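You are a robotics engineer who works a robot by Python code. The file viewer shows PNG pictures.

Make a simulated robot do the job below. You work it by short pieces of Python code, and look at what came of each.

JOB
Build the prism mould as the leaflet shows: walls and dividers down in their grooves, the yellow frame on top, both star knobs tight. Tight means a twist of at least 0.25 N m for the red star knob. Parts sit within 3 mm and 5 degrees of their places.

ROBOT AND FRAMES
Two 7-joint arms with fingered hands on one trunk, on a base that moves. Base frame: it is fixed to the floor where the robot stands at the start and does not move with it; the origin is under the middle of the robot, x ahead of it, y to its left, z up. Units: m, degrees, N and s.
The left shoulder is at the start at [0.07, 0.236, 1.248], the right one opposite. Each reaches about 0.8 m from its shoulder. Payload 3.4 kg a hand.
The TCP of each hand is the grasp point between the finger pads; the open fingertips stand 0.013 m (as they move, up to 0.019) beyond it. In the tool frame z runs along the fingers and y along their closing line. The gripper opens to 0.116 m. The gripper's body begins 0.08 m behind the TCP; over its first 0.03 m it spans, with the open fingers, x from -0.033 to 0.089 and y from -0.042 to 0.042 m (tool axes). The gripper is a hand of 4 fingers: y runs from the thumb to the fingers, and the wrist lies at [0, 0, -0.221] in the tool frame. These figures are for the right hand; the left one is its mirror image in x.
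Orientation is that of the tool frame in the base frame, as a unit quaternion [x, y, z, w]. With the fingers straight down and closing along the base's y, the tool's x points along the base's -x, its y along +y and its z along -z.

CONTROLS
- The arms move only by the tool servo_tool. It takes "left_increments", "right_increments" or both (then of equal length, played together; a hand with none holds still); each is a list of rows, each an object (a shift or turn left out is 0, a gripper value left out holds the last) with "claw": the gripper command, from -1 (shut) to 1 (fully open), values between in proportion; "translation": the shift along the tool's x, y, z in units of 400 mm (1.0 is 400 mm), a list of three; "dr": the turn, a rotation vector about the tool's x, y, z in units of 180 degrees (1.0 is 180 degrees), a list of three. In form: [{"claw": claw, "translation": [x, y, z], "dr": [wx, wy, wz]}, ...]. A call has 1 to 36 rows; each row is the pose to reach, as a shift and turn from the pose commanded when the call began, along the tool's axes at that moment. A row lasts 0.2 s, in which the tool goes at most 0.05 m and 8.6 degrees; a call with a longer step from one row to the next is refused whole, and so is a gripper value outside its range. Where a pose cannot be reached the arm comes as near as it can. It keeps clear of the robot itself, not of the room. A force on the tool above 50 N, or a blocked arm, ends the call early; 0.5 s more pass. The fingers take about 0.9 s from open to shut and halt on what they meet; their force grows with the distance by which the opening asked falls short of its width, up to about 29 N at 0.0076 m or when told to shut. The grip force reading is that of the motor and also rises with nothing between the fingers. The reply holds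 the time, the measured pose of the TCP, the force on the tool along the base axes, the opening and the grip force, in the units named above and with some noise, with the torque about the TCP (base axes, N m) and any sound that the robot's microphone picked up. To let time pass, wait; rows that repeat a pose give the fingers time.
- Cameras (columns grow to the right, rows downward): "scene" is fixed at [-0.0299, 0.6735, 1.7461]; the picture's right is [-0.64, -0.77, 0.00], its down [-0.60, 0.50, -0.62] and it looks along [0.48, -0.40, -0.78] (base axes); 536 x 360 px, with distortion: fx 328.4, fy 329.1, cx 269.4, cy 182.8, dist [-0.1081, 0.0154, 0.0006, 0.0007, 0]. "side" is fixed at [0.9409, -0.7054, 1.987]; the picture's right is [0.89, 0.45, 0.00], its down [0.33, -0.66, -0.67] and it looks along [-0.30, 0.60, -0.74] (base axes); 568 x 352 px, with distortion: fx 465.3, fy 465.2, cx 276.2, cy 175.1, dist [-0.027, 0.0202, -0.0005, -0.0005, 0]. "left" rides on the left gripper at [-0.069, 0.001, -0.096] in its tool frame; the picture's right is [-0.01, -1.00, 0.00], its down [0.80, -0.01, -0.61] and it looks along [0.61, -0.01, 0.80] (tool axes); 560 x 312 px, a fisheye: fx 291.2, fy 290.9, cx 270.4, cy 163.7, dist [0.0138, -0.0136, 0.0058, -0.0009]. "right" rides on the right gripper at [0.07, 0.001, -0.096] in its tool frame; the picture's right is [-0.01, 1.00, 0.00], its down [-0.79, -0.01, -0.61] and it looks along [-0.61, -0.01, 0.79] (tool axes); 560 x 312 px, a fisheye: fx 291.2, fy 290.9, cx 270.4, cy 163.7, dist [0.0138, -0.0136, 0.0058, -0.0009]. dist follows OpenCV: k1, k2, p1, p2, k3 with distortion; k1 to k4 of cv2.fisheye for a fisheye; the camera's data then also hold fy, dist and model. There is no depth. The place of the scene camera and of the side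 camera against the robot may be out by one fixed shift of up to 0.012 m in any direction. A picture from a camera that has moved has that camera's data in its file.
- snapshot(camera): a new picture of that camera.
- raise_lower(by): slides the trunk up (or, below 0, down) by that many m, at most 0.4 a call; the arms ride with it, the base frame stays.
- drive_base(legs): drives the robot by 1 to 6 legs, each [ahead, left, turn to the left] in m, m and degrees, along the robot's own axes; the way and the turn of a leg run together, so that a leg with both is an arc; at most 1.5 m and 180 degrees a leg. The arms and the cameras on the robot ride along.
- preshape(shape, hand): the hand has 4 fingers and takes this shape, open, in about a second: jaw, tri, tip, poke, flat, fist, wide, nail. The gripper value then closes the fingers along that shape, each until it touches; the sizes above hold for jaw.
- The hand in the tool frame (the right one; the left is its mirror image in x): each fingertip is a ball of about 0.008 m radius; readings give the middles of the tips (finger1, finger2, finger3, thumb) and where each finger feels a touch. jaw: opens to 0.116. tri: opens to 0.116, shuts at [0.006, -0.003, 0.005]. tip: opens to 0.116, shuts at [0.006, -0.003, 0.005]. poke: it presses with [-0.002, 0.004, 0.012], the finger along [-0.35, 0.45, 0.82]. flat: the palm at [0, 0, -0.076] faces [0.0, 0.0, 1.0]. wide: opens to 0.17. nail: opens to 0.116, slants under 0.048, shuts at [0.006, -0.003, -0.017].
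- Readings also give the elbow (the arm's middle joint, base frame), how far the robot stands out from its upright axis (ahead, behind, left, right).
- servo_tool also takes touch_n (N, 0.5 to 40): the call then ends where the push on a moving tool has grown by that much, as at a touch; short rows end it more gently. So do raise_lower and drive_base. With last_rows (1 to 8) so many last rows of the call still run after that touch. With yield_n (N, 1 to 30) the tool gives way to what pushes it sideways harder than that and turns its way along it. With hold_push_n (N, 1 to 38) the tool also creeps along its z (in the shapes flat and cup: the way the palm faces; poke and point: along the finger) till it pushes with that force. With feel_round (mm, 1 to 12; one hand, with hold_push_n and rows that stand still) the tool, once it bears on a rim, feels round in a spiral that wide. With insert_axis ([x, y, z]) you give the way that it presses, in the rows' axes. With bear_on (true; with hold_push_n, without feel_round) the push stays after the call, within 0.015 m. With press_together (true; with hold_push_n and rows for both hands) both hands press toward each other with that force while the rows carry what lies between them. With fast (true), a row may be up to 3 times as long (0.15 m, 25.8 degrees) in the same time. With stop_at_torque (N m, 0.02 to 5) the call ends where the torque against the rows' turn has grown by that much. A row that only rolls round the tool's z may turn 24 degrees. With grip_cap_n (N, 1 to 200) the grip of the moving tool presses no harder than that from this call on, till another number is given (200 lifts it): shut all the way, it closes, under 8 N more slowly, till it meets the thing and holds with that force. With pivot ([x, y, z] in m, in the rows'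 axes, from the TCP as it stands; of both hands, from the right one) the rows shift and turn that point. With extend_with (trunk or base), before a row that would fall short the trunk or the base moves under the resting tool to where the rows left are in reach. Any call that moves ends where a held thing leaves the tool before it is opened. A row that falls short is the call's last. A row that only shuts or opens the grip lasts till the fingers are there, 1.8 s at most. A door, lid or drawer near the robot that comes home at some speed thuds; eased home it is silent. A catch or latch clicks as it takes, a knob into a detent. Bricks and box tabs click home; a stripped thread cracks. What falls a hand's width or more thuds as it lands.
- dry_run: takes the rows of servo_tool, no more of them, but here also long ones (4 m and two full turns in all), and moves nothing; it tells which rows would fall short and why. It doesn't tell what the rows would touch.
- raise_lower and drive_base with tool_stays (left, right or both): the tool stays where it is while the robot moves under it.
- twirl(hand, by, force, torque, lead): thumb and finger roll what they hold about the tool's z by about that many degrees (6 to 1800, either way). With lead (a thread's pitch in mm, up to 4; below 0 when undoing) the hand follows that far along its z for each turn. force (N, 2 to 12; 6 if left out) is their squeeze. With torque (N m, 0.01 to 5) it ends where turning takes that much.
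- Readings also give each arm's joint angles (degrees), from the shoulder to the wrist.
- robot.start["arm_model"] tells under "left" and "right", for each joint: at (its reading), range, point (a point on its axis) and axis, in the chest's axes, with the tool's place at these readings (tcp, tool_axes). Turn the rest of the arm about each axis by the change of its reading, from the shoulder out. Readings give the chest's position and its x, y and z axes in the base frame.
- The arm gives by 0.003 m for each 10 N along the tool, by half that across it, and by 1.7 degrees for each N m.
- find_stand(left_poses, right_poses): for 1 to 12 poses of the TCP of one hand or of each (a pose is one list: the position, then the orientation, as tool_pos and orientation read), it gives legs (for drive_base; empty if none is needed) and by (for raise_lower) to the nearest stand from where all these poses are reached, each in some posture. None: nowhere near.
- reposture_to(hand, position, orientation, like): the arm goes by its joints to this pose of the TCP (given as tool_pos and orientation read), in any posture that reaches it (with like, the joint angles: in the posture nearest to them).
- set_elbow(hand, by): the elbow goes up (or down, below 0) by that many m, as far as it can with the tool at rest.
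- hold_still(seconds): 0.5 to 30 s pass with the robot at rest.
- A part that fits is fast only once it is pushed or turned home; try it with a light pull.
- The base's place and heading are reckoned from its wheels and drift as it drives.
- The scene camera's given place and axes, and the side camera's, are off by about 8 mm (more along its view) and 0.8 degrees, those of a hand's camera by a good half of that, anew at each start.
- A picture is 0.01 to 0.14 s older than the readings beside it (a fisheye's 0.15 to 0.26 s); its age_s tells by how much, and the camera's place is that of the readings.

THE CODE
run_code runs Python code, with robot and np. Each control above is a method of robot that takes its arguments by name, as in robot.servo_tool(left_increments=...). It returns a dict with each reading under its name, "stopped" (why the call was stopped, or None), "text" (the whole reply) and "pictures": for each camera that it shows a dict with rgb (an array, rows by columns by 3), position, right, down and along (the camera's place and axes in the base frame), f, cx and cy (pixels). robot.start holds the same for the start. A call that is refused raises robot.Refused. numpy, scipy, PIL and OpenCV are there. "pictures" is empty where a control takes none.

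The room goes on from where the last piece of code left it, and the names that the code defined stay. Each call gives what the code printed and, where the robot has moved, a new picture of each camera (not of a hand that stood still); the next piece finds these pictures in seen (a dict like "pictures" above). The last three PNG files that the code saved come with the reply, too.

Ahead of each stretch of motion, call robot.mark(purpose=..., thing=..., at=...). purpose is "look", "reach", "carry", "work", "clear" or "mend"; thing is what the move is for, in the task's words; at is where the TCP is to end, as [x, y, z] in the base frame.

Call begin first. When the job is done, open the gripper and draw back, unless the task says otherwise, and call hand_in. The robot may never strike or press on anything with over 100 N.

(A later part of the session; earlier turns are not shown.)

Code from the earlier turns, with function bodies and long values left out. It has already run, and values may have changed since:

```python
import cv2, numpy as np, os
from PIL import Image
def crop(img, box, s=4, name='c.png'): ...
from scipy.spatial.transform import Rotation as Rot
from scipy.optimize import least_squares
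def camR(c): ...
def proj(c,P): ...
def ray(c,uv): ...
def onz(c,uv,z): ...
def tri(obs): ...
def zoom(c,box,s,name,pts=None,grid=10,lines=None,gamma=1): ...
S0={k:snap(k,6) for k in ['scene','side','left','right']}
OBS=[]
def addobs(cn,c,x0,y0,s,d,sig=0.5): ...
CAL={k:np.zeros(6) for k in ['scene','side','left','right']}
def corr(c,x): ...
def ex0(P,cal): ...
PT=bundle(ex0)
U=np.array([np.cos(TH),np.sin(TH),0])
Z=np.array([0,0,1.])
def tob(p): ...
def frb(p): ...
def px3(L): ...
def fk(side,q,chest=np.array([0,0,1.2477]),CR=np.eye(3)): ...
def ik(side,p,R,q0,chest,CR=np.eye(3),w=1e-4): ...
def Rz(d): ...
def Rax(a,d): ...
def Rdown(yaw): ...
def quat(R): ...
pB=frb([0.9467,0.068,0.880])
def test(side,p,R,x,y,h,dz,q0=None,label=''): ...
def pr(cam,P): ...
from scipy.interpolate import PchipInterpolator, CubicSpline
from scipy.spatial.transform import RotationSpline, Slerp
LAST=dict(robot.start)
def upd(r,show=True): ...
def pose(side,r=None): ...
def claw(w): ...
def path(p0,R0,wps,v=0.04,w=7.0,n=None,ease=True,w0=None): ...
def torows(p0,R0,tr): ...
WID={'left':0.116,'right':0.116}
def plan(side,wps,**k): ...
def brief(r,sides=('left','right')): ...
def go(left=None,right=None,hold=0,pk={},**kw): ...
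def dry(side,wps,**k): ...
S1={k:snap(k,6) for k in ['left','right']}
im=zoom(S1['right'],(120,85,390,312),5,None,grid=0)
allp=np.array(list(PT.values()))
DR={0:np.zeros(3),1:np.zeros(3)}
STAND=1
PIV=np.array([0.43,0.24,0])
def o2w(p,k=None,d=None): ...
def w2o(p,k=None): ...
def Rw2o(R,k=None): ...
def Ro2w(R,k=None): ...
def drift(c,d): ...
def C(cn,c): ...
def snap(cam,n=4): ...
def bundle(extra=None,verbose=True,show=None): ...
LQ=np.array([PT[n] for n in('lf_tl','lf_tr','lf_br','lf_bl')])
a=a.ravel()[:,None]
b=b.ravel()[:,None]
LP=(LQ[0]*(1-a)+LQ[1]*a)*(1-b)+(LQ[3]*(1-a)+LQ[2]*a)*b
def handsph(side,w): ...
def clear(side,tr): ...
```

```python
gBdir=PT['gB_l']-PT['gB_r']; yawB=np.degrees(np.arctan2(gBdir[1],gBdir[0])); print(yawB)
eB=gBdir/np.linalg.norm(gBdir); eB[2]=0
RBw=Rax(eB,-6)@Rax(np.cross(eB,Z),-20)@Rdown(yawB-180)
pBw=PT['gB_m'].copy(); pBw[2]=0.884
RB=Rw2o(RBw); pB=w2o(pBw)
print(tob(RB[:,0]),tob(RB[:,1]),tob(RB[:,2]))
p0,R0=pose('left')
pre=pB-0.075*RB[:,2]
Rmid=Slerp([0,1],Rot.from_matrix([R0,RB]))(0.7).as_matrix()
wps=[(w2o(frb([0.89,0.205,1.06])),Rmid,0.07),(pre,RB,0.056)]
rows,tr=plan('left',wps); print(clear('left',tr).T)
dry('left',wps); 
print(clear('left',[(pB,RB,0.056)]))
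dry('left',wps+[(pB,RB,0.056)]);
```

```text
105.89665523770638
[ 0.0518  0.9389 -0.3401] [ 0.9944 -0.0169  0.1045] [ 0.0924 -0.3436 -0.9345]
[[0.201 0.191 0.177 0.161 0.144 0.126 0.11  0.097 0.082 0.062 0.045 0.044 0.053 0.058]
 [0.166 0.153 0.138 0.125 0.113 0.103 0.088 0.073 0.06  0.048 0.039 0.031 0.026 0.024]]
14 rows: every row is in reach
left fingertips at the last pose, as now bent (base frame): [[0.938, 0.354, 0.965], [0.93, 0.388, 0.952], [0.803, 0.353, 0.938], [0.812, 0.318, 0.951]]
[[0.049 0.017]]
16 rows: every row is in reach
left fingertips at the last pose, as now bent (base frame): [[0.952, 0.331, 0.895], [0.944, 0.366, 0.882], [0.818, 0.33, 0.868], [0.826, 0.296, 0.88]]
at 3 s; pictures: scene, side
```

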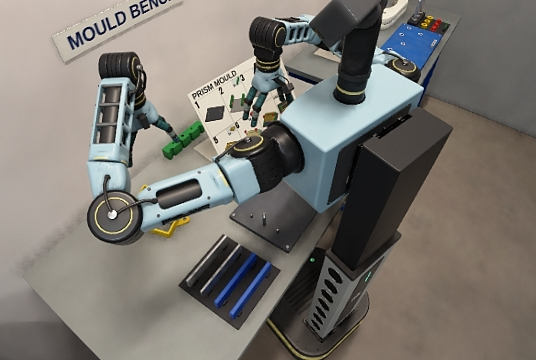

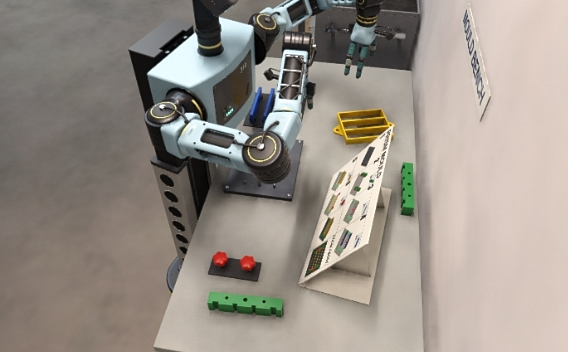

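```python
gAdir=PT['gA_f']-PT['gA_n']; yawA=np.degrees(np.arctan2(gAdir[1],gAdir[0])); print(yawA)
pAw=PT['gA_m'].copy(); pAw[2]=0.882
pA=w2o(pAw); RA=Rw2o(Rdown(yawA))
wl=[(w2o(frb([0.885,0.205,1.06])),Rmid,0.066),(pre,RB,0.052)]
wr=[(pA+[-0.01,0.08,0.14],Rw2o(Rdown(16)),0.075),(pA+[0,0,0.075],RA,0.058)]
d=dry('right',wr)
if 'every row' in d['text']:
    robot.mark(purpose='reach',thing='the two green end walls',at=[float(a) for a in pre])
    r=go(left=wl,right=wr,pk=dict(v=0.035,w=6.5))
```

```text
19.757183817634594
15 rows: every row is in reach
right fingertips at the last pose, as now bent (base frame): [[0.575, -0.186, 0.954], [0.61, -0.173, 0.954], [0.655, -0.297, 0.954], [0.619, -0.31, 0.954]]
t 7.0 stopped: None
left p [0.8689 0.3542 0.9551] b [0.9341 0.0888 0.9551] F [0.6, 0.0, -0.1] T [-0.05, -0.01, 0.0] w 0.0518 gf 0.1 q [59.7, 35.7, -54.9, 71.0, -107.6, 78.4, -139.2] elb [0.677 0.355 1.144]
right p [ 0.6145 -0.2428  0.9583] b [ 0.5185 -0.4096  0.9583] F [0.1, 0.1, -0.8] T [0.02, 0.03, 0.01] w 0.0567 gf 0.0 q [68.0, 93.7, -81.9, 120.6, 84.0, -77.1, -82.2] elb [ 0.222 -0.433  1.252]
  | left joints allow a turn about the tool's z of: [30.0, -330.0]
  | right joints allow a turn about the tool's z of: [250.0, -90.0]
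at 7 s; pictures: scene, right, left, side
```

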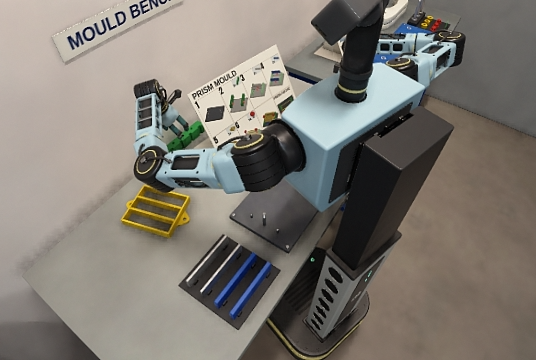

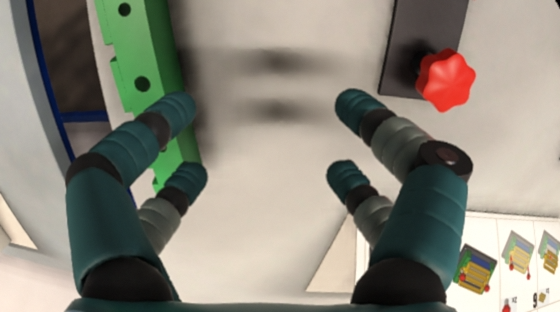

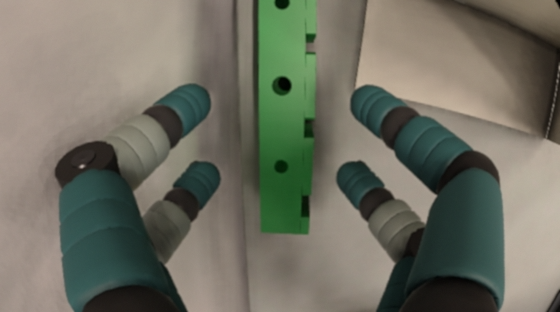

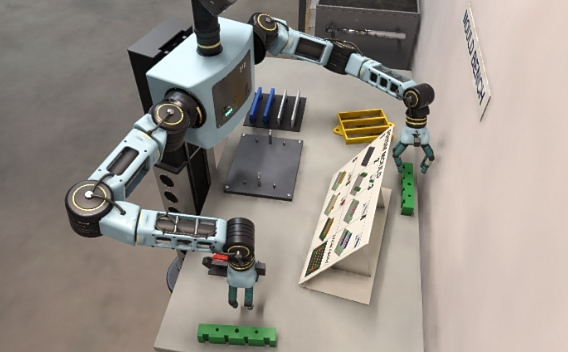

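```python
S2={k:snap(k,6) for k in ['left','right','side','scene']}
allp=np.array(list(PT.values()))
zoom(S2['side'],(180,240,300,352),10,'a.png')
zoom(S2['right'],(60,0,500,250),4,'b.png',pts=proj(C('right',S2['right']),allp),grid=20)
zoom(S2['left'],(200,0,380,250),5,'c.png',pts=proj(C('left',S2['left']),allp),grid=20)
```

```text
at 7 s; pictures: a.png, b.png, c.png
```

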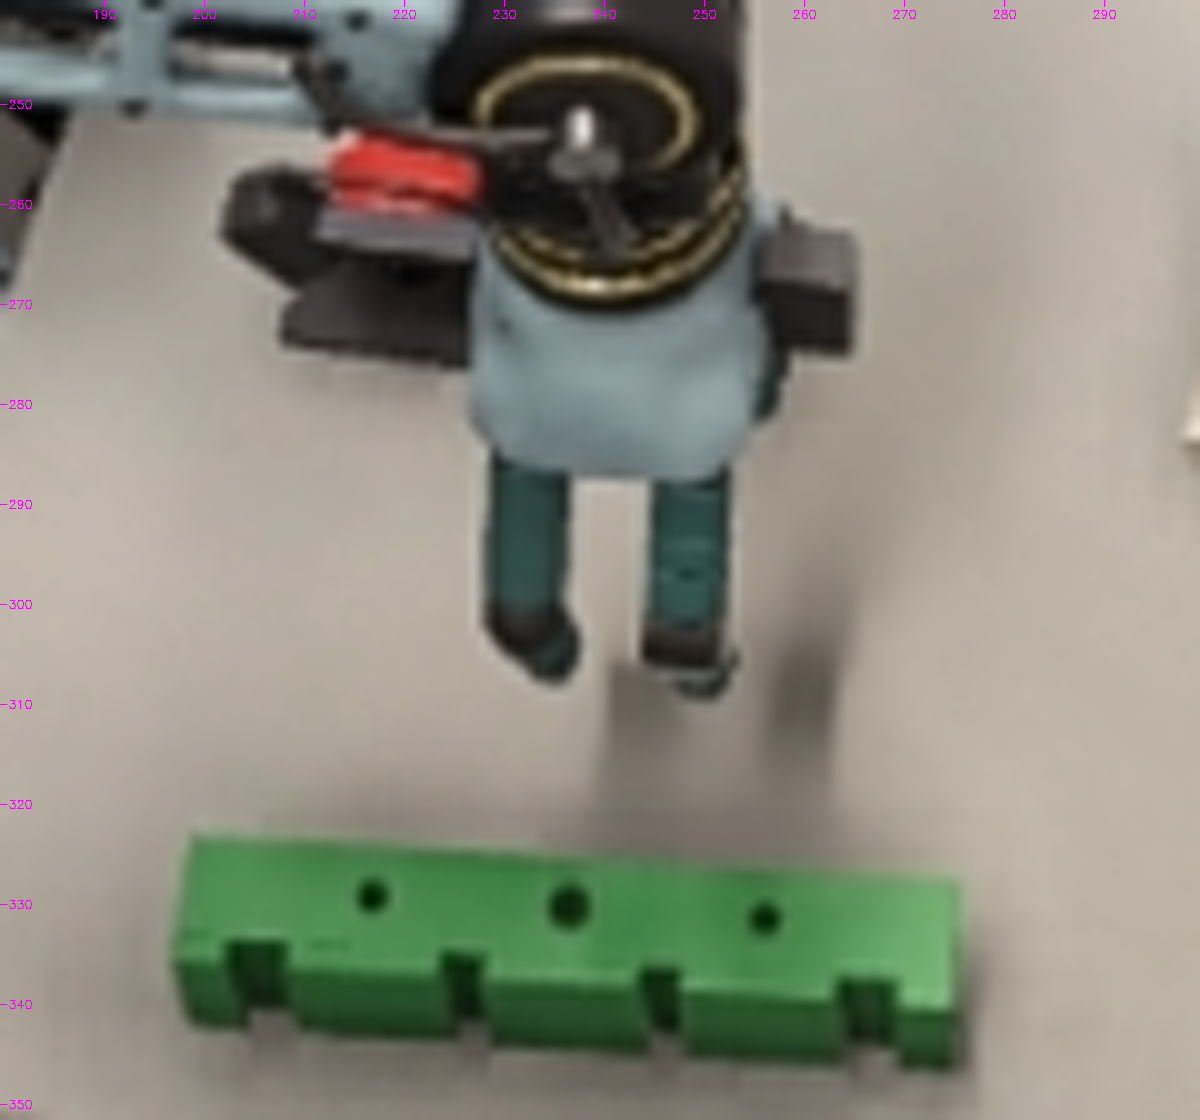

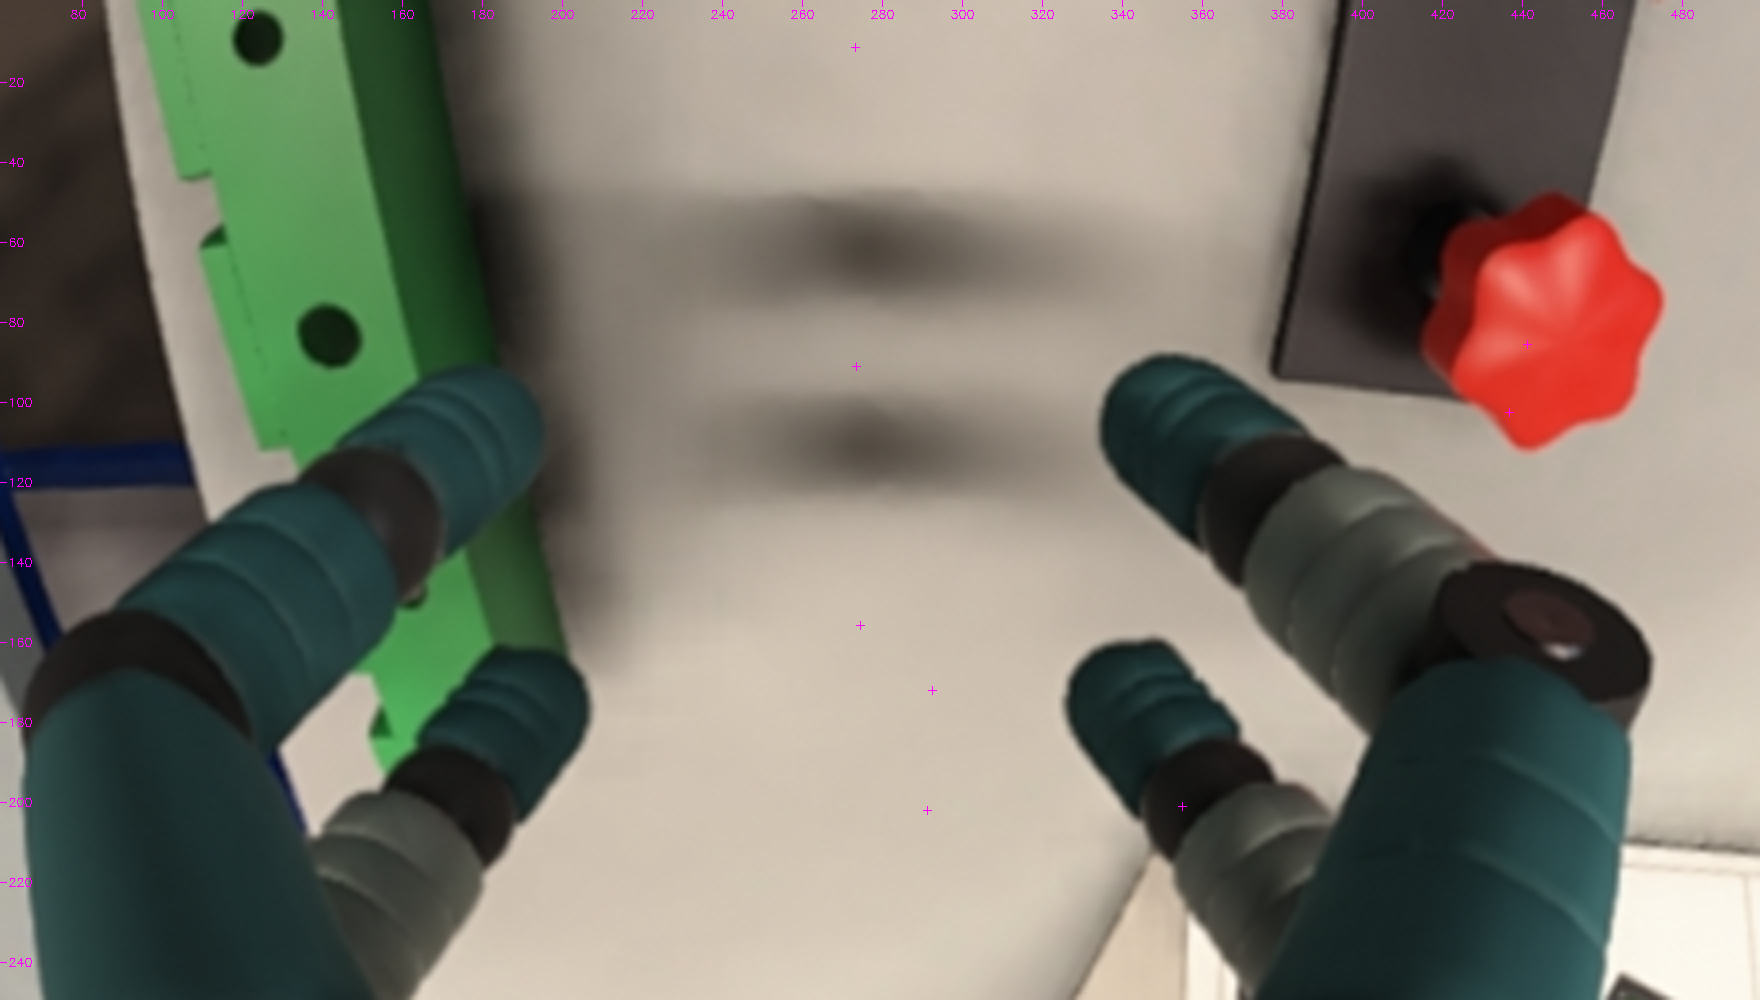

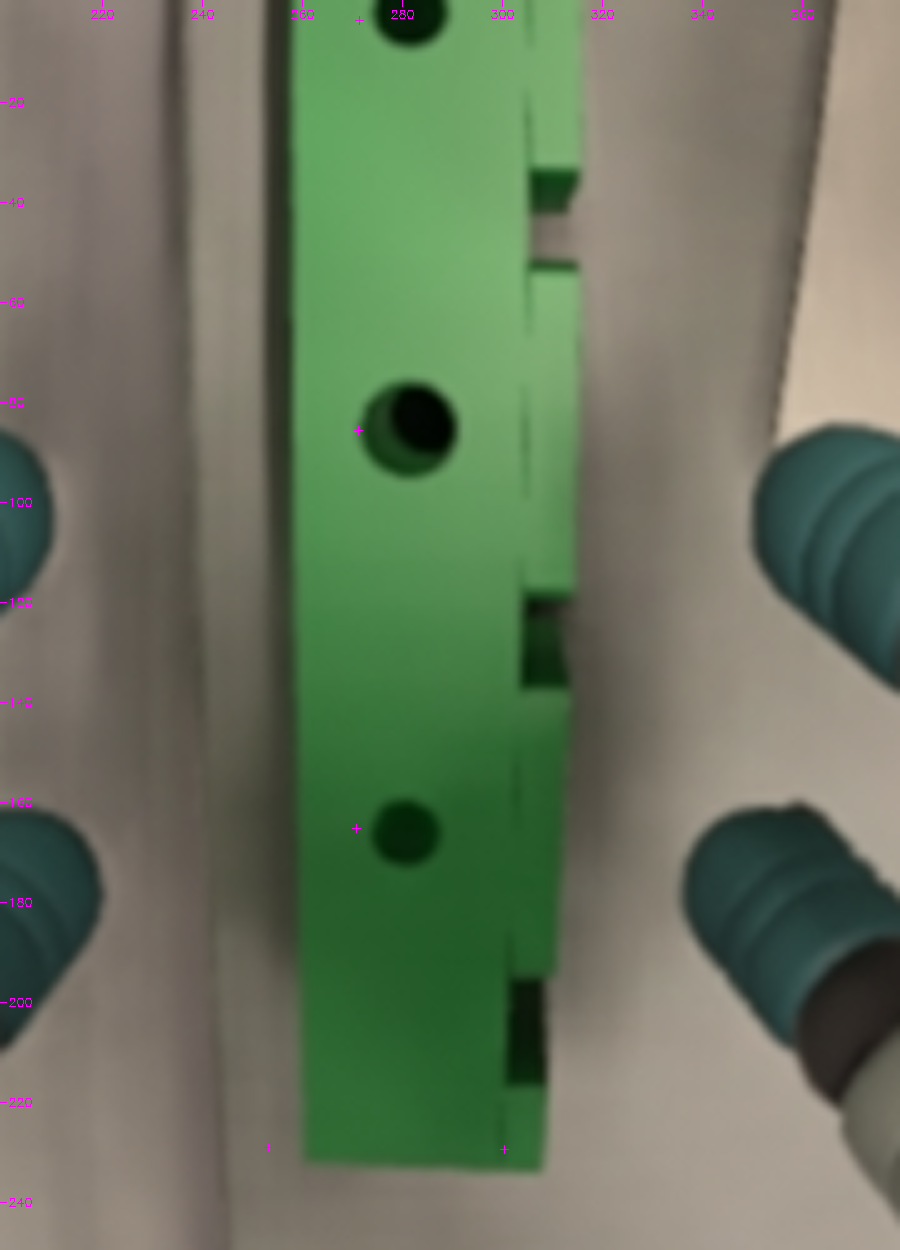

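```python
addobs('side',S2['side'],180,240,10,dict(gA2_n=(372,896),gA2_m=(568,906),gA2_f=(765,918)),0.4)
addobs('right',S2['right'],60,0,4,dict(gA2_n=(258,38),gA2_m=(329,336),kn_f=(1560,338)),0.5)
addobs('left',S2['left'],200,0,5,dict(gB_r=(410,10),gB_m=(410,429),gB_l=(406,833),gB_tfl=(303,1161),gB_tnl=(544,1171)),0.5)
def toolcam(side,c,cal=None):
    """camera in the tool frame"""
    p,R=c['tool']; c2=dict(c); c2['position']=R.T@(np.array(c['position'])-p)
    for a in('right','down','along'): c2[a]=R.T@np.array(c[a])
    return corr(c2,CAL[side] if cal is None else cal)
for s in('left','right'):
    tc=toolcam(s,S2[s],np.zeros(6)); print(s,tc['position'],tc['right'],tc['down'],tc['along'])
    T=np.array(LAST[s+'_fingertips']); print(T, proj(toolcam(s,S2[s]),T), proj(tc,T))
zoom(S2['left'],(130,60,430,240),5,'a.png',pts=proj(toolcam('left',S2['left']),LAST['left_fingertips']),grid=20,gamma=0.7)
zoom(S2['right'],(130,60,430,240),5,'b.png',pts=proj(toolcam('right',S2['right']),LAST['right_fingertips']),grid=20,gamma=0.7)
bundle(ex0,show=('gB','gA2','stud','pin','ear','kn'))
```

```text
left [-0.0702  0.0025 -0.0978] [-0.0102 -0.9999 -0.    ] [ 0.7942 -0.008  -0.6076] [ 0.6076 -0.0062  0.7942]
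[[-0.0188  0.0335  0.0043]
 [ 0.0188  0.034   0.0047]
 [ 0.0195 -0.0338  0.0047]
 [-0.0183 -0.0344  0.0048]] [[195.508  107.8084]
 [206.5126 181.5961]
 [354.0404 182.9465]
 [371.5377 109.9514]] [[191.3552 110.0316]
 [201.9484 180.9776]
 [344.4204 183.1129]
 [360.1224 112.4669]]
right [ 0.0687  0.0002 -0.0952] [-0.0078  1.      0.0001] [-0.7948 -0.0061 -0.6068] [-0.6068 -0.0048  0.7949]
[[ 0.0185  0.0362  0.0037]
 [-0.0191  0.036   0.0036]
 [-0.019  -0.0368  0.0043]
 [ 0.0189 -0.0367  0.0039]] [[360.0953 103.4682]
 [346.9248 175.0567]
 [194.5384 175.1285]
 [180.3467 103.8879]] [[363.4631 111.7623]
 [349.064  184.4081]
 [192.5744 184.1653]
 [177.2804 111.9087]]
scene [ 6.4445 -6.3276 18.5408] [ 0.0259 -0.3127 -0.4138]
side [-5.4903  6.3323  3.6284] [0.4571 0.1738 0.3922]
left [-3.7709 -0.4049  7.6249] [-0.511  -0.3342  0.513 ]
right [ 2.2202  1.5742 -4.1407] [-0.1271 -0.0572  0.2859]
drift 1 [-0.0116  1.6267] 0.2207945659687118
studR [0.4757 0.008  0.9309] [('si', 0.5), ('ri', 0.3), ('sc', 0.4)]
studRb [0.4759 0.0076 0.8714] [('si', 0.1), ('ri', 0.1)]
studL [0.4761 0.2052 0.9308] [('si', 0.4), ('ri', 0.3), ('le', 0.4)]
studLb [0.477  0.2057 0.8735] [('si', 0.4), ('ri', 0.2)]
pin_nr [0.4277 0.008  0.8873] [('si', 0.2), ('ri', 0.3), ('sc', 0.2), ('le', 0.3)]
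pin_fr [0.5238 0.0077 0.8869] [('si', 0.2), ('ri', 0.3), ('sc', 0.3), ('le', 0.2)]
pin_nl [0.4285 0.2065 0.8868] [('si', 0.3), ('ri', 0.5), ('le', 0.3), ('le', 0.1)]
pin_fl [0.5252 0.2053 0.8877] [('si', 0.1), ('le', 0.0)]
ear_n [0.7001 0.3237 0.8628] [('ri', 0.3), ('sc', 0.4), ('si', 0.3), ('ri', 0.3), ('le', 0.1)]
kn_n [ 0.4258 -0.2939  0.9038] [('si', 0.1), ('sc', 0.3), ('ri', 0.3)]
kn_f [ 0.5021 -0.2935  0.9033] [('si', 0.5), ('sc', 0.4), ('ri', 0.4), ('ri', 0.1), ('ri', 0.1)]
gB_l [0.9413 0.1172 0.8968] [('si', 0.2), ('sc', 0.3), ('ri', 0.1), ('le', 0.1)]
gB_m [0.9405 0.0689 0.8968] [('si', 0.2), ('sc', 0.2), ('le', 0.1)]
gB_r [0.9399 0.0203 0.8968] [('si', 0.2), ('sc', 0.2), ('le', 0.1)]
gB_tfl [0.9553 0.165  0.8953] [('si', 0.1), ('sc', 0.3), ('le', 0.1)]
gB_tnl [0.9228 0.1636 0.8977] [('si', 0.4), ('sc', 0.5), ('le', 0.1)]
gA2_n [ 0.467  -0.4902  0.8982] [('si', 0.2), ('ri', 0.1)]
gA2_m [ 0.5143 -0.4852  0.8983] [('si', 0.3), ('ri', 0.1)]
at 7 s; pictures: a.png, b.png
```

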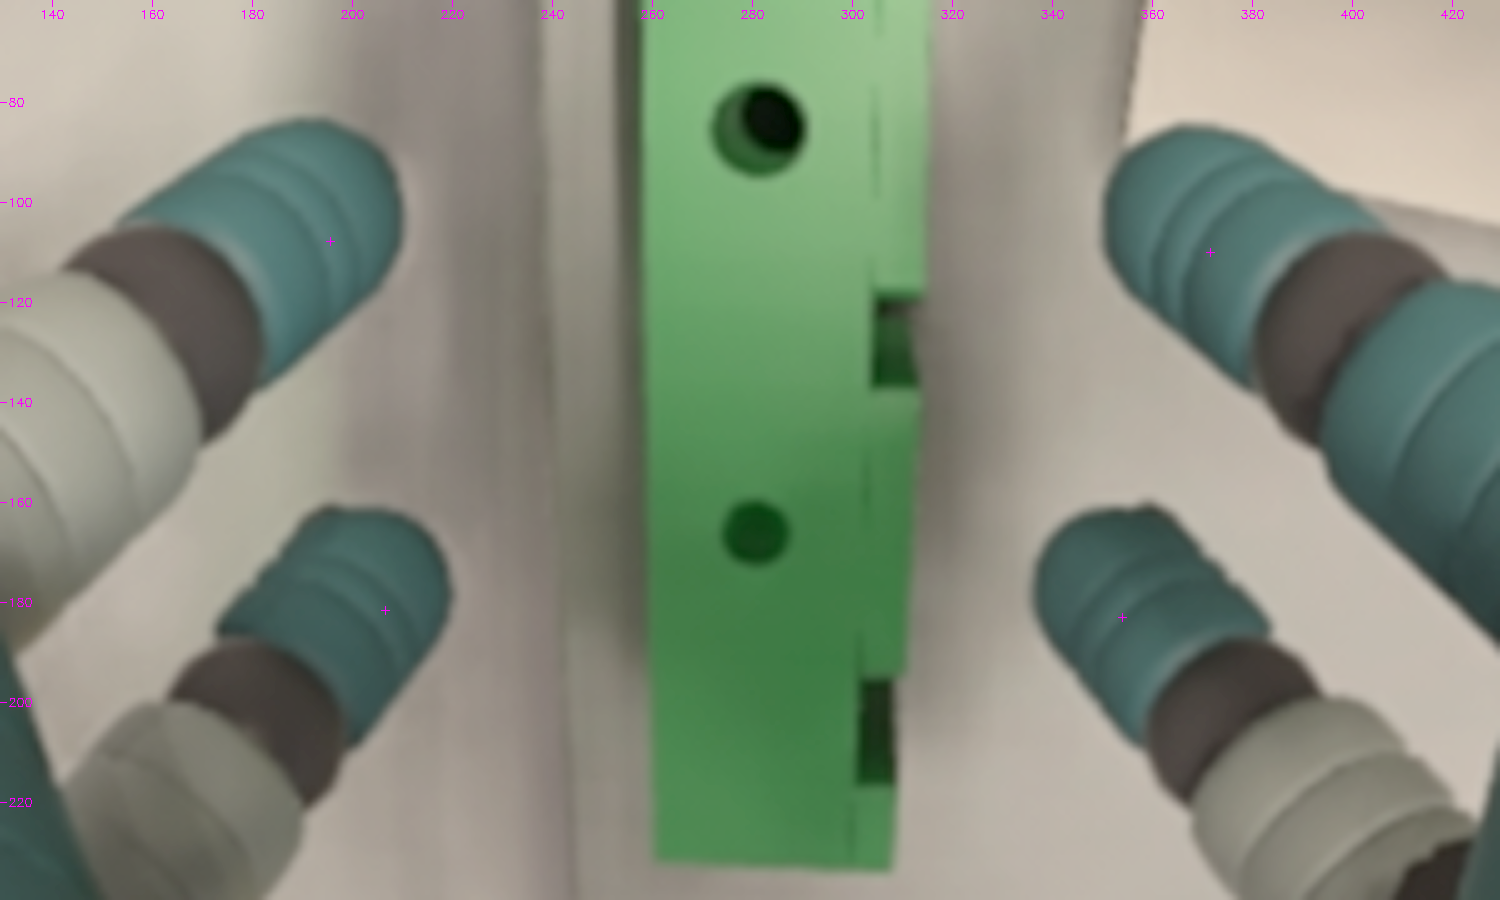

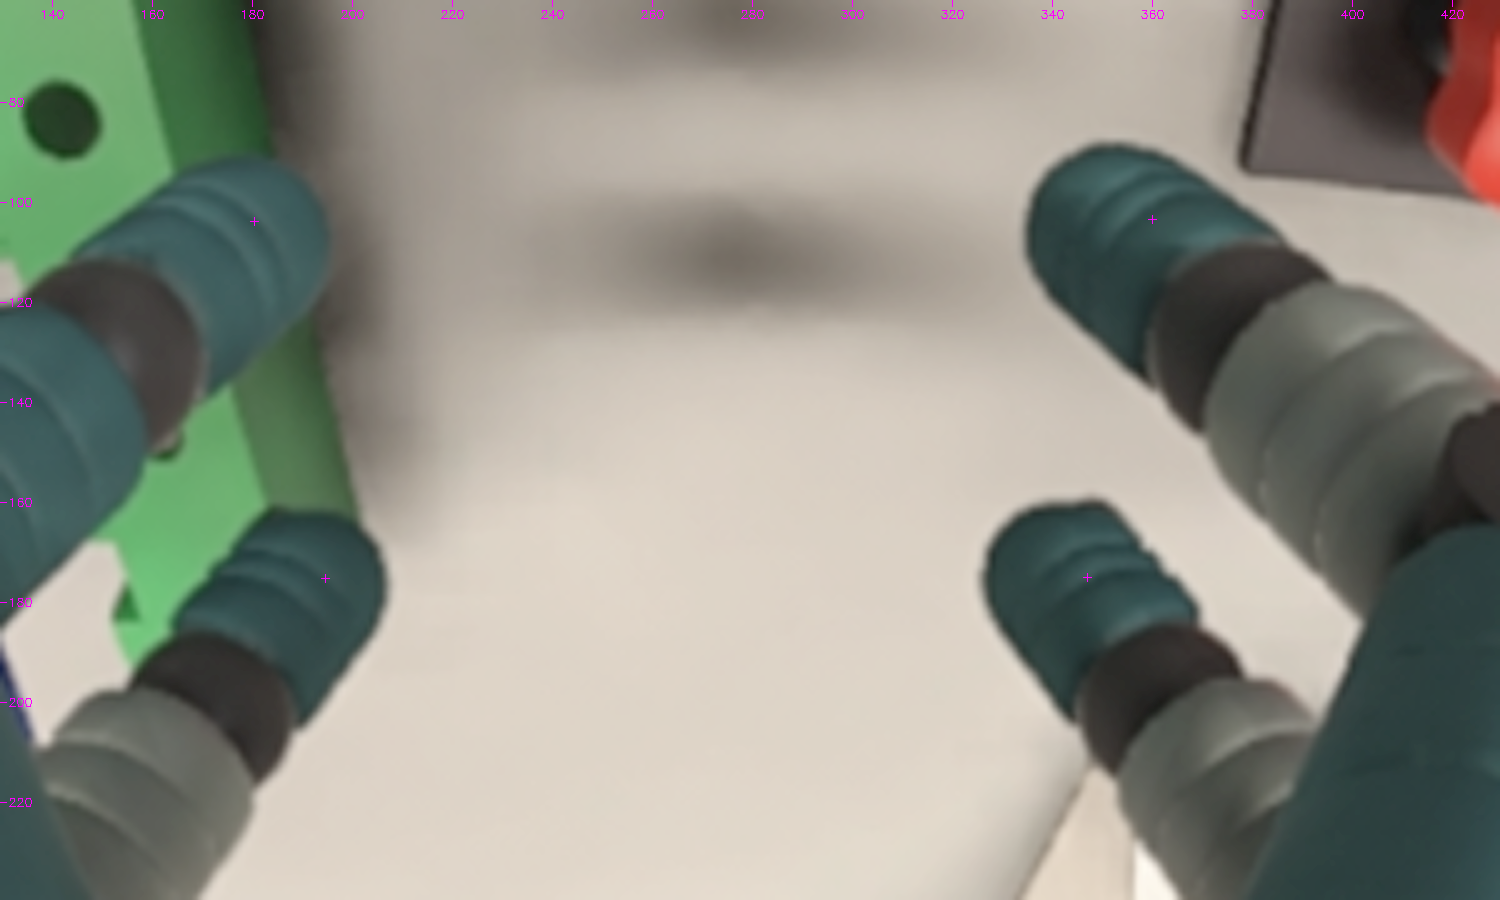

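```python
for i in range(4):
    r=robot.snapshot(camera='left'); c=r['pictures']['left']
    print(list(r.keys()) if i==0 else '',c['position'],c['right'],c['along'],r.get('left_tool_pos'),r.get('left_orientation'))
print(r['text'])
for i in range(3):
    r=robot.dry_run(left_increments=[{'translation':[0,0,0]}]); print(r['text'])
```

```text
['stopped', 'text', 'taken', 'pictures'] [0.8684 0.3196 1.0704] [-0.9546 -0.2794 -0.1035] [ 0.0093  0.3189 -0.9477] None None
 [0.8684 0.3196 1.0704] [-0.9546 -0.2794 -0.1035] [ 0.0093  0.3189 -0.9477] None None
 [0.8684 0.3196 1.0704] [-0.9546 -0.2794 -0.1035] [ 0.0093  0.3189 -0.9477] None None
 [0.8684 0.3196 1.0704] [-0.9546 -0.2794 -0.1035] [ 0.0093  0.3189 -0.9477] None None
taken
every row is in reach
left fingertips at the last pose, as now bent (base frame): [[0.907, 0.345, 0.961], [0.899, 0.38, 0.949], [0.834, 0.362, 0.941], [0.842, 0.327, 0.954]]
every row is in reach
left fingertips at the last pose, as now bent (base frame): [[0.907, 0.345, 0.961], [0.899, 0.38, 0.949], [0.834, 0.362, 0.941], [0.842, 0.327, 0.954]]
every row is in reach
left fingertips at the last pose, as now bent (base frame): [[0.907, 0.345, 0.961], [0.899, 0.38, 0.949], [0.834, 0.362, 0.941], [0.842, 0.327, 0.954]]
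at 7 s; pictures: scene, side
```

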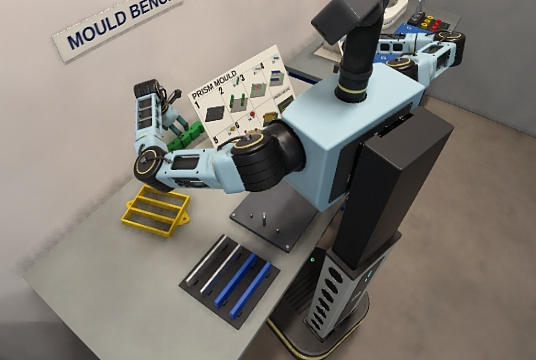

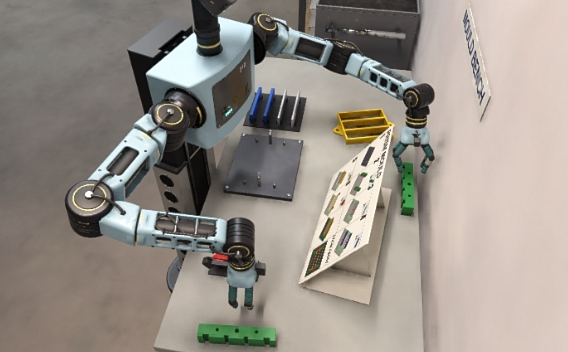

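```python
for s in('left','right'):
    S0[s]['tool']=pose(s,robot.start)
    for S in(S0,S1,S2):
        tc=toolcam(s,S[s],np.zeros(6)); print(s,tc['position'],tc['right'],tc['down'],tc['along'])
print('pre',pre,'A',pA+[0,0,0.075]); print(r.keys())
TIPOBS=[]
def addtips(s,c,uv):
    TIPOBS.append((s,toolcam(s,c,np.zeros(6)),np.array(LAST[s+'_fingertips']),np.array(uv,float)))
addtips('left',S2['left'],[(192.5,101.5),(204.3,177.3),(352.0,177.6),(367.5,102.3)])
addtips('right',S2['right'],[(352.0,105.7),(341.7,175.5),(191.3,177.0),(177.8,108.0)])
for s,tc,T,uv in TIPOBS: print(s,proj(corr(tc,CAL[s]),T)-uv)
```

```text
left [-0.0688 -0.0006 -0.0967] [-0.0077 -1.      0.0011] [ 0.7957 -0.0068 -0.6056] [ 0.6056 -0.0038  0.7958]
Traceback (most recent call last):
  File "code19", line 5, in <module>
    tc=toolcam(s,S[s],np.zeros(6)); print(s,tc['position'],tc['right'],tc['down'],tc['along'])
  File "code17", line 7, in toolcam
    p,R=c['tool']; c2=dict(c); c2['position']=R.T@(np.array(c['position'])-p)
        ~^^^^^^^^
KeyError: 'tool'
at 7 s; pictures: none, as the robot has not moved
```

```python
S1['left']['tool']=(np.array([0.618, 0.5189, 1.1589]),Rot.from_quat([0.003, 1.0, -0.002, -0.002]).as_matrix())
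S1['right']['tool']=(np.array([0.5424, 0.1927, 1.153]),Rot.from_quat([0.004, 1.0, -0.001, -0.002]).as_matrix())
for s in('left','right'):
    S0[s]['tool']=pose(s,robot.start)
    for S in(S0,S1,S2):
        tc=toolcam(s,S[s],np.zeros(6)); print(s,tc['position'],tc['right'],tc['down'],tc['along'])
print('pre',pre,'A',pA+[0,0,0.075])
TIPOBS=[]
def addtips(s,c,uv):
    TIPOBS.append((s,toolcam(s,c,np.zeros(6)),np.array(LAST[s+'_fingertips']),np.array(uv,float)))
addtips('left',S2['left'],[(192.5,101.5),(204.3,177.3),(352.0,177.6),(367.5,102.3)])
addtips('right',S2['right'],[(352.0,105.7),(341.7,175.5),(191.3,177.0),(177.8,108.0)])
for s,tc,T,uv in TIPOBS: print(s,proj(corr(tc,CAL[s]),T)-uv)
```

```text
left [-0.0688 -0.0006 -0.0967] [-0.0077 -1.      0.0011] [ 0.7957 -0.0068 -0.6056] [ 0.6056 -0.0038  0.7958]
left [-0.0698 -0.0001 -0.0959] [-0.0076 -1.     -0.0007] [ 0.7949 -0.0056 -0.6068] [ 0.6067 -0.0052  0.7949]
left [-0.0702  0.0025 -0.0978] [-0.0102 -0.9999 -0.    ] [ 0.7942 -0.008  -0.6076] [ 0.6076 -0.0062  0.7942]
right [ 0.0684  0.0012 -0.0945] [-0.0101  0.9999 -0.0021] [-0.7956 -0.0093 -0.6057] [-0.6057 -0.0044  0.7957]
right [ 0.0681  0.0014 -0.0959] [-0.0091  1.      0.0012] [-0.7947 -0.0065 -0.6069] [-0.6069 -0.0065  0.7948]
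right [ 0.0687  0.0002 -0.0952] [-0.0078  1.      0.0001] [-0.7948 -0.0061 -0.6068] [-0.6068 -0.0048  0.7949]
pre [0.8718 0.3567 0.9541] A [ 0.6158 -0.2405  0.957 ]
left [[4.2497 3.7776]
 [3.754  3.6538]
 [6.3465 4.1062]
 [8.9852 4.7497]]
right [[ 3.043   2.7595]
 [ 1.0195  4.075 ]
 [-0.5418  3.0301]
 [-2.3589  1.9095]]
at 7 s; pictures: none, as the robot has not moved
```

```python
def ortho(M):
    u,s,vt=np.linalg.svd(np.array(M,float)); return u@vt
CT={'left':(np.array([-0.0693,0.0007,-0.0963]),ortho([[-0.0085,-1,0.0001],[0.7949,-0.0068,-0.6067],[0.6067,-0.0051,0.7949]])),
    'right':(np.array([0.0695,0.001,-0.0956]),ortho([[-0.009,1,-0.0003],[-0.795,-0.0073,-0.6065],[-0.6065,-0.0052,0.7951]]))}
def toolof(side,c):
    t,M=CT[side]; R=camR(c).T@M; return np.array(c['position'])-R@t,R
def toolcam(side,c,cal=None):
    c2=dict(c); c2['position']=CT[side][0]; c2['right'],c2['down'],c2['along']=CT[side][1]
    return corr(c2,CAL[side] if cal is None else cal)
def mpose(side): return toolof(side,robot.snapshot(camera=side)['pictures'][side])
import re,json,time
def cmdpose(side):
    def tips(t):
        tx=robot.dry_run(**{side+'_increments':[{'translation':[a/0.4 for a in t]}]})['text']
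        return np.array(json.loads(re.search(r'base frame\): (\[\[.*?\]\])',tx).group(1)))
    T=np.array(LAST[side+'_fingertips']); L=0.3
    ts=[np.zeros(3),np.array([L,0,0]),np.array([0,L,0]),np.array([0,0,-L])]
    A=np.vstack([T+t for t in ts]); Bp=np.vstack([tips(t) for t in ts])
    Rr,_=Rot.align_vectors(Bp-Bp.mean(0),A-A.mean(0)); R=Rr.as_matrix()
    return Bp.mean(0)-R@A.mean(0),R
for s in('left','right'):
    t0=time.time(); pc,Rc=cmdpose(s); pm,Rm=mpose(s); pr_,Rr_=pose(s)
    print(s,time.time()-t0,'cmd',pc,'cam',pm,'read',pr_,np.degrees(Rot.from_matrix(Rm@Rc.T).as_rotvec()),np.degrees(Rot.from_matrix(Rr_@Rc.T).as_rotvec()))
TIPOBS=[(s,toolcam(s,S2[s],np.zeros(6)),T,uv) for s,_,T,uv in TIPOBS]
def ex1(P,cal):
    r=ex0(P,cal)
    for s,tc,T,uv in TIPOBS:
        e=proj(corr(tc,cal[s]),T)-uv; r+=list(e[:,0]/1.5)+list(e[:,1]/2.5)
    r+=[(P[n][2]-P['gA_m'][2])/0.0004 for n in('gA2_n','gA2_m')]
    return r
bundle(ex1,show=('gB','gA2','stud','pin','kn'))
for s,tc,T,uv in TIPOBS: print(s,(proj(corr(tc,CAL[s]),T)-uv).T)
```

```text
left 2.442150115966797 cmd [0.8701 0.3545 0.9559] cam [0.8704 0.3544 0.957 ] read [0.8689 0.3542 0.9551] [0.233  0.1079 0.222 ] [0.1906 0.0548 0.129 ]
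right 2.655606269836426 cmd [ 0.6146 -0.2419  0.9588] cam [ 0.6155 -0.2432  0.958 ] read [ 0.6145 -0.2428  0.9583] [ 0.0365  0.0508 -0.2408] [ 0.0506  0.0755 -0.3093]
scene [ 6.5311 -8.9373 15.4749] [ 0.0121 -0.3099 -0.4415]
side [-6.6368  5.0115  1.4257] [0.4896 0.2139 0.3286]
left [-2.9675  1.3654  4.2337] [-0.5958 -0.3653  0.4529]
right [ 1.6896  3.613  -6.7764] [-0.1381 -0.0266  0.2595]
drift 1 [0.3031 2.0702] 0.1533199807487372
studR [0.4757 0.0076 0.9344] [('si', 0.5), ('ri', 0.2), ('sc', 0.4)]
studRb [0.4759 0.0073 0.875 ] [('si', 0.1), ('ri', 0.1)]
studL [0.4759 0.2048 0.9343] [('si', 0.4), ('ri', 0.3), ('le', 0.4)]
studLb [0.4768 0.2054 0.877 ] [('si', 0.4), ('ri', 0.2)]
pin_nr [0.4277 0.0076 0.8908] [('si', 0.2), ('ri', 0.3), ('sc', 0.2), ('le', 0.3)]
pin_fr [0.5238 0.0073 0.8905] [('si', 0.2), ('ri', 0.3), ('sc', 0.3), ('le', 0.3)]
pin_nl [0.4283 0.2061 0.8903] [('si', 0.3), ('ri', 0.5), ('le', 0.3), ('le', 0.1)]
pin_fl [0.5251 0.2049 0.8912] [('si', 0.1), ('le', 0.1)]
kn_n [ 0.4259 -0.2943  0.9072] [('si', 0.2), ('sc', 0.2), ('ri', 0.3)]
kn_f [ 0.502  -0.2936  0.9069] [('si', 0.6), ('sc', 0.4), ('ri', 0.4), ('ri', 0.2), ('ri', 0.2)]
gB_l [0.9408 0.1175 0.9007] [('si', 0.3), ('sc', 0.3), ('ri', 0.3), ('le', 0.1)]
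gB_m [0.94   0.0693 0.9006] [('si', 0.2), ('sc', 0.2), ('le', 0.1)]
gB_r [0.9394 0.0208 0.9006] [('si', 0.2), ('sc', 0.1), ('le', 0.1)]
gB_tfl [0.9548 0.1653 0.8992] [('si', 0.2), ('sc', 0.3), ('le', 0.1)]
gB_tnl [0.9224 0.1639 0.9017] [('si', 0.5), ('sc', 0.5), ('le', 0.1)]
gA2_n [ 0.4669 -0.4905  0.9007] [('si', 0.3), ('ri', 0.1)]
gA2_m [ 0.5145 -0.4855  0.9008] [('si', 0.4), ('ri', 0.2)]
left [[-0.6228 -0.5564  0.4568  1.5991]
 [ 0.6478 -0.2456  0.3374  1.0751]]
right [[-0.0584 -1.1942  0.7343 -0.3451]
 [ 0.3396  0.3236 -0.5912 -0.3713]]
at 7 s; pictures: scene, side
```

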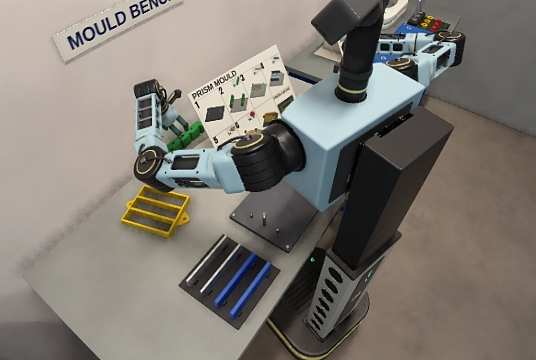

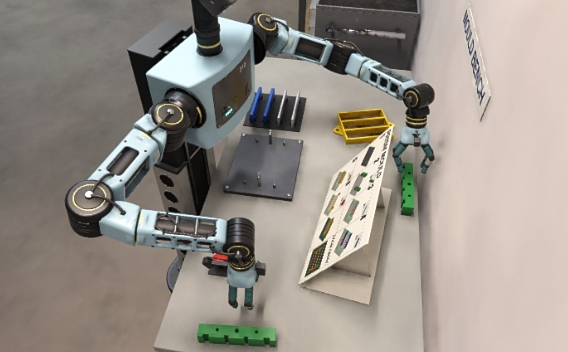

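```python
def plan(side,wps,base=None,**k):
    p0,R0=base or cmdpose(side); usew=any(len(x)>2 and x[2] is not None for x in wps)
    tr=path(p0,R0,wps,w0=WID[side] if usew else None,**k)
    return torows(p0,R0,tr),tr
def go(left=None,right=None,hold=0,pk={},**kw):
    a={}; W={s:x for s,x in (('left',left),('right',right)) if x is not None}; bs={s:cmdpose(s) for s in W}
    if len(W)==2 and 'n' not in pk: pk=dict(pk,n=max(len(plan(s,W[s],bs[s],**pk)[0]) for s in W))
    for s in W:
        rows,tr=plan(s,W[s],bs[s],**pk); rows+=[rows[-1]]*hold; a[s+'_increments']=rows
    r=robot.servo_tool(**a,**kw); upd(r,False)
    for s in W:
        if 'claw' in a[s+'_increments'][-1]: WID[s]=(a[s+'_increments'][-1]['claw']+1)*0.058
    brief(r,list(W)); return r
def grip(sides,w,n=1,**kw):
    r=robot.servo_tool(**{s+'_increments':[{'claw':claw(w)}]*n for s in sides},**kw); upd(r,False)
    for s in sides: WID[s]=w
    brief(r,sides)
    for s in sides: print(s,'tips',r[s+'_fingertips'])
    return r
def mark(p,t,at): robot.mark(purpose=p,thing=t,at=[float(a) for a in at])
h=onz(C('side',S2['side']),[((np.array(x)+.5)/10-.5+[180,240]) for x in((372,896),(568,906),(765,918))],PT['gA2_m'][2]); print(tob(h))
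dA=h[2]-h[0]; yawA=np.degrees(np.arctan2(dA[1],dA[0])); print(yawA)
eA=dA/np.linalg.norm(dA)
pAw=PT['gA2_m']-0.003*np.cross(Z,eA); pAw[2]=0.886; pA=w2o(pAw); RA=Rw2o(Rdown(yawA))
gBdir=PT['gB_l']-PT['gB_r']; yawB=np.degrees(np.arctan2(gBdir[1],gBdir[0])); eB=gBdir/np.linalg.norm(gBdir); eB[2]=0
RB=Rw2o(Rax(eB,-6)@Rax(np.cross(eB,Z),-20)@Rdown(yawB-180))
pBw=PT['gB_m']+0.0035*np.cross(Z,eB); pBw[2]=0.887; pB=w2o(pBw); print(tob(pBw),tob(pAw))
mark('reach','the two green end walls',pB)
r=go(left=[(pB-0.04*RB[:,2],RB,None,0.012),(pB,RB,None,0.012)],right=[(pA+[0,0.008,0.055],RA,None,0.03),(pA+[0,0,0.03],RA,None,0.015),(pA,RA,None,0.012)])
```

```text
[[ 0.4674 -0.49    0.9008]
 [ 0.515  -0.4846  0.9008]
 [ 0.5627 -0.4798  0.9008]]
22.88831787380913
[0.9365 0.0694 0.887 ] [ 0.5148 -0.4885  0.886 ]
t 9.3 stopped: None
left p [0.8761 0.3321 0.8881] b [0.9346 0.0655 0.8881] F [0.7, 0.4, 0.1] T [0.03, -0.02, -0.01] w 0.0518 gf 0.2 q [56.5, 29.2, -58.0, 61.5, -110.2, 70.2, -142.4] elb [0.671 0.326 1.128]
right p [ 0.6323 -0.3212  0.8857] b [ 0.5129 -0.4898  0.8857] F [-0.1, -0.3, 0.5] T [0.02, 0.01, 0.0] w 0.0569 gf 0.1 q [60.6, 89.0, -85.6, 100.3, 84.6, -65.6, -100.4] elb [ 0.238 -0.435  1.235]
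  | left joints allow a turn about the tool's z of: [30.0, -330.0]
  | right joints allow a turn about the tool's z of: [270.0, -70.0]
at 9 s; pictures: scene, right, left, side
```

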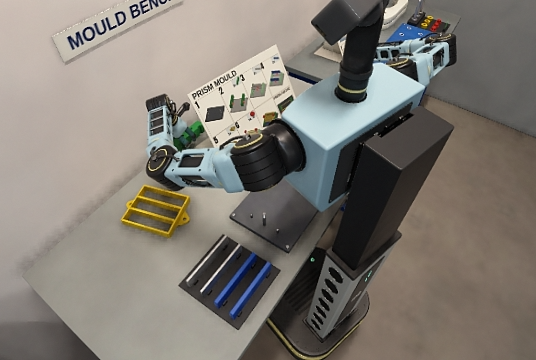

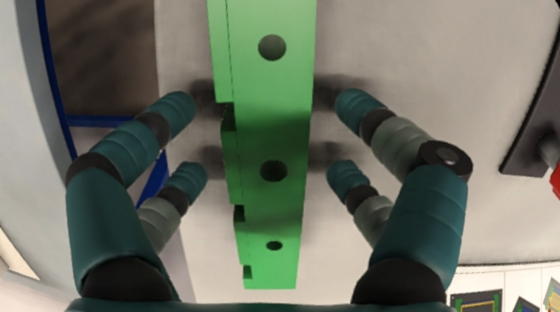

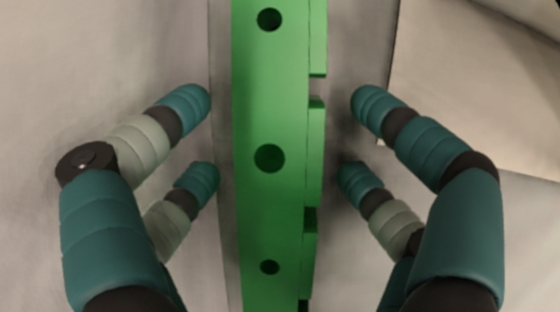

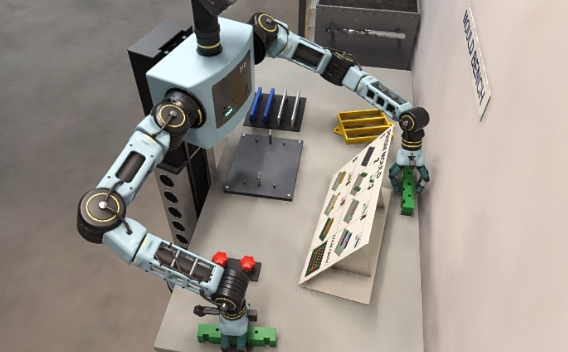

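```python
S3={k:snap(k,5) for k in ['left','right']}
def hole(c,uv,rad,ch=1,dark=True):
    """centre of a round blob by radial edge search + ellipse fit"""
    g=c['rgb'][...,ch].astype(np.float32); u,v=uv
    for it in range(3):
        A=np.linspace(0,2*np.pi,48,endpoint=False); rr=np.arange(rad*0.55,rad*1.5,0.1)
        X=(u+np.outer(np.cos(A),rr)).astype(np.float32); Y=(v+np.outer(np.sin(A),rr)).astype(np.float32)
        I=cv2.remap(g,X,Y,cv2.INTER_CUBIC,borderMode=cv2.BORDER_REPLICATE); G=cv2.GaussianBlur(np.gradient(I,axis=1),(11,1),0)*(1 if dark else -1)
        k=G.argmax(1); pts=np.stack([X[np.arange(48),k],Y[np.arange(48),k]],1)
        ok=np.abs(rr[k]-np.median(rr[k]))<max(0.25*rad,1.0)
        (u,v),ax,an=cv2.fitEllipse(pts[ok])
    return np.array([u,v]),np.array(ax)
def addpt(c,name,uv,sig=0.3): OBS.append((c['name'],c,name,np.array(uv,float),sig))
for c,L in((S3['left'],[('gB_r',(269,19),12),('gB_m',(269,158),15),('gB_l',(269,267),9)]),(S3['right'],[('gA2_n',(272,47),13),('gA2_m',(273,171),13),('gA2_f',(274,245),7)])):
    for n,uv,rd in L:
        q,ax=hole(c,uv,rd); print(n,q,ax,proj(C(c['name'],c),PT[n]) if n in PT else ''); addpt(c,n,q,0.5)
mark('reach','the two green end walls',pB)
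r=grip(['left','right'],0.0,grip_cap_n=200)
```

```text
gB_r [268.9731  19.2533] [24.0233 25.4508] [[270.1719  14.6891]]
gB_m [269.1478 157.957 ] [29.3309 31.1249] [[270.51   157.0377]]
gB_l [269.1515 266.6621] [14.9099 19.5467] [[270.4051 267.6202]]
gA2_n [271.7567  47.174 ] [26.3448 28.1722] [[274.3986  46.5526]]
gA2_m [273.2484 170.4788] [21.9164 28.1213] [[275.5389 170.5646]]
gA2_f [273.8333 245.3739] [ 9.3534 16.5559] 
t 11.9 stopped: None
left p [0.8765 0.3332 0.8864] b [0.9353 0.0665 0.8864] F [-0.8, -0.2, 0.6] T [0.04, 0.09, 0.04] w 0.0277 gf 28.8 q [56.5, 29.2, -58.1, 61.4, -110.2, 70.2, -142.4] elb [0.671 0.326 1.128]
right p [ 0.6321 -0.3208  0.8853] b [ 0.5128 -0.4894  0.8853] F [-1.6, -1.1, 0.9] T [0.03, 0.01, 0.03] w 0.0291 gf 28.5 q [60.6, 89.1, -85.6, 100.4, 84.7, -65.6, -100.8] elb [ 0.238 -0.435  1.235]
  | left_touch: [[-0.0189, 0.017, 0.004], [0.0179, 0.0158, 0.0033], [0.0198, -0.0176, 0.0057], [-0.0184, -0.0152, 0.0045]]
  | right_touch: [[0.0191, 0.0175, 0.004], [-0.0186, 0.0158, 0.0042], [-0.0194, -0.0162, 0.0041], [0.0195, -0.0151, 0.0033]]
  | left joints allow a turn about the tool's z of: [30.0, -330.0]
  | right joints allow a turn about the tool's z of: [270.0, -70.0]
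left tips [[-0.0184, 0.0217, 0.0049], [0.0188, 0.0203, 0.0038], [0.0188, -0.0214, 0.0034], [-0.0186, -0.0196, 0.0039]]
right tips [[0.0194, 0.0213, 0.0037], [-0.0188, 0.0209, 0.0047], [-0.0189, -0.0208, 0.0038], [0.019, -0.0201, 0.0028]]
at 12 s; pictures: scene, right, left, side
```

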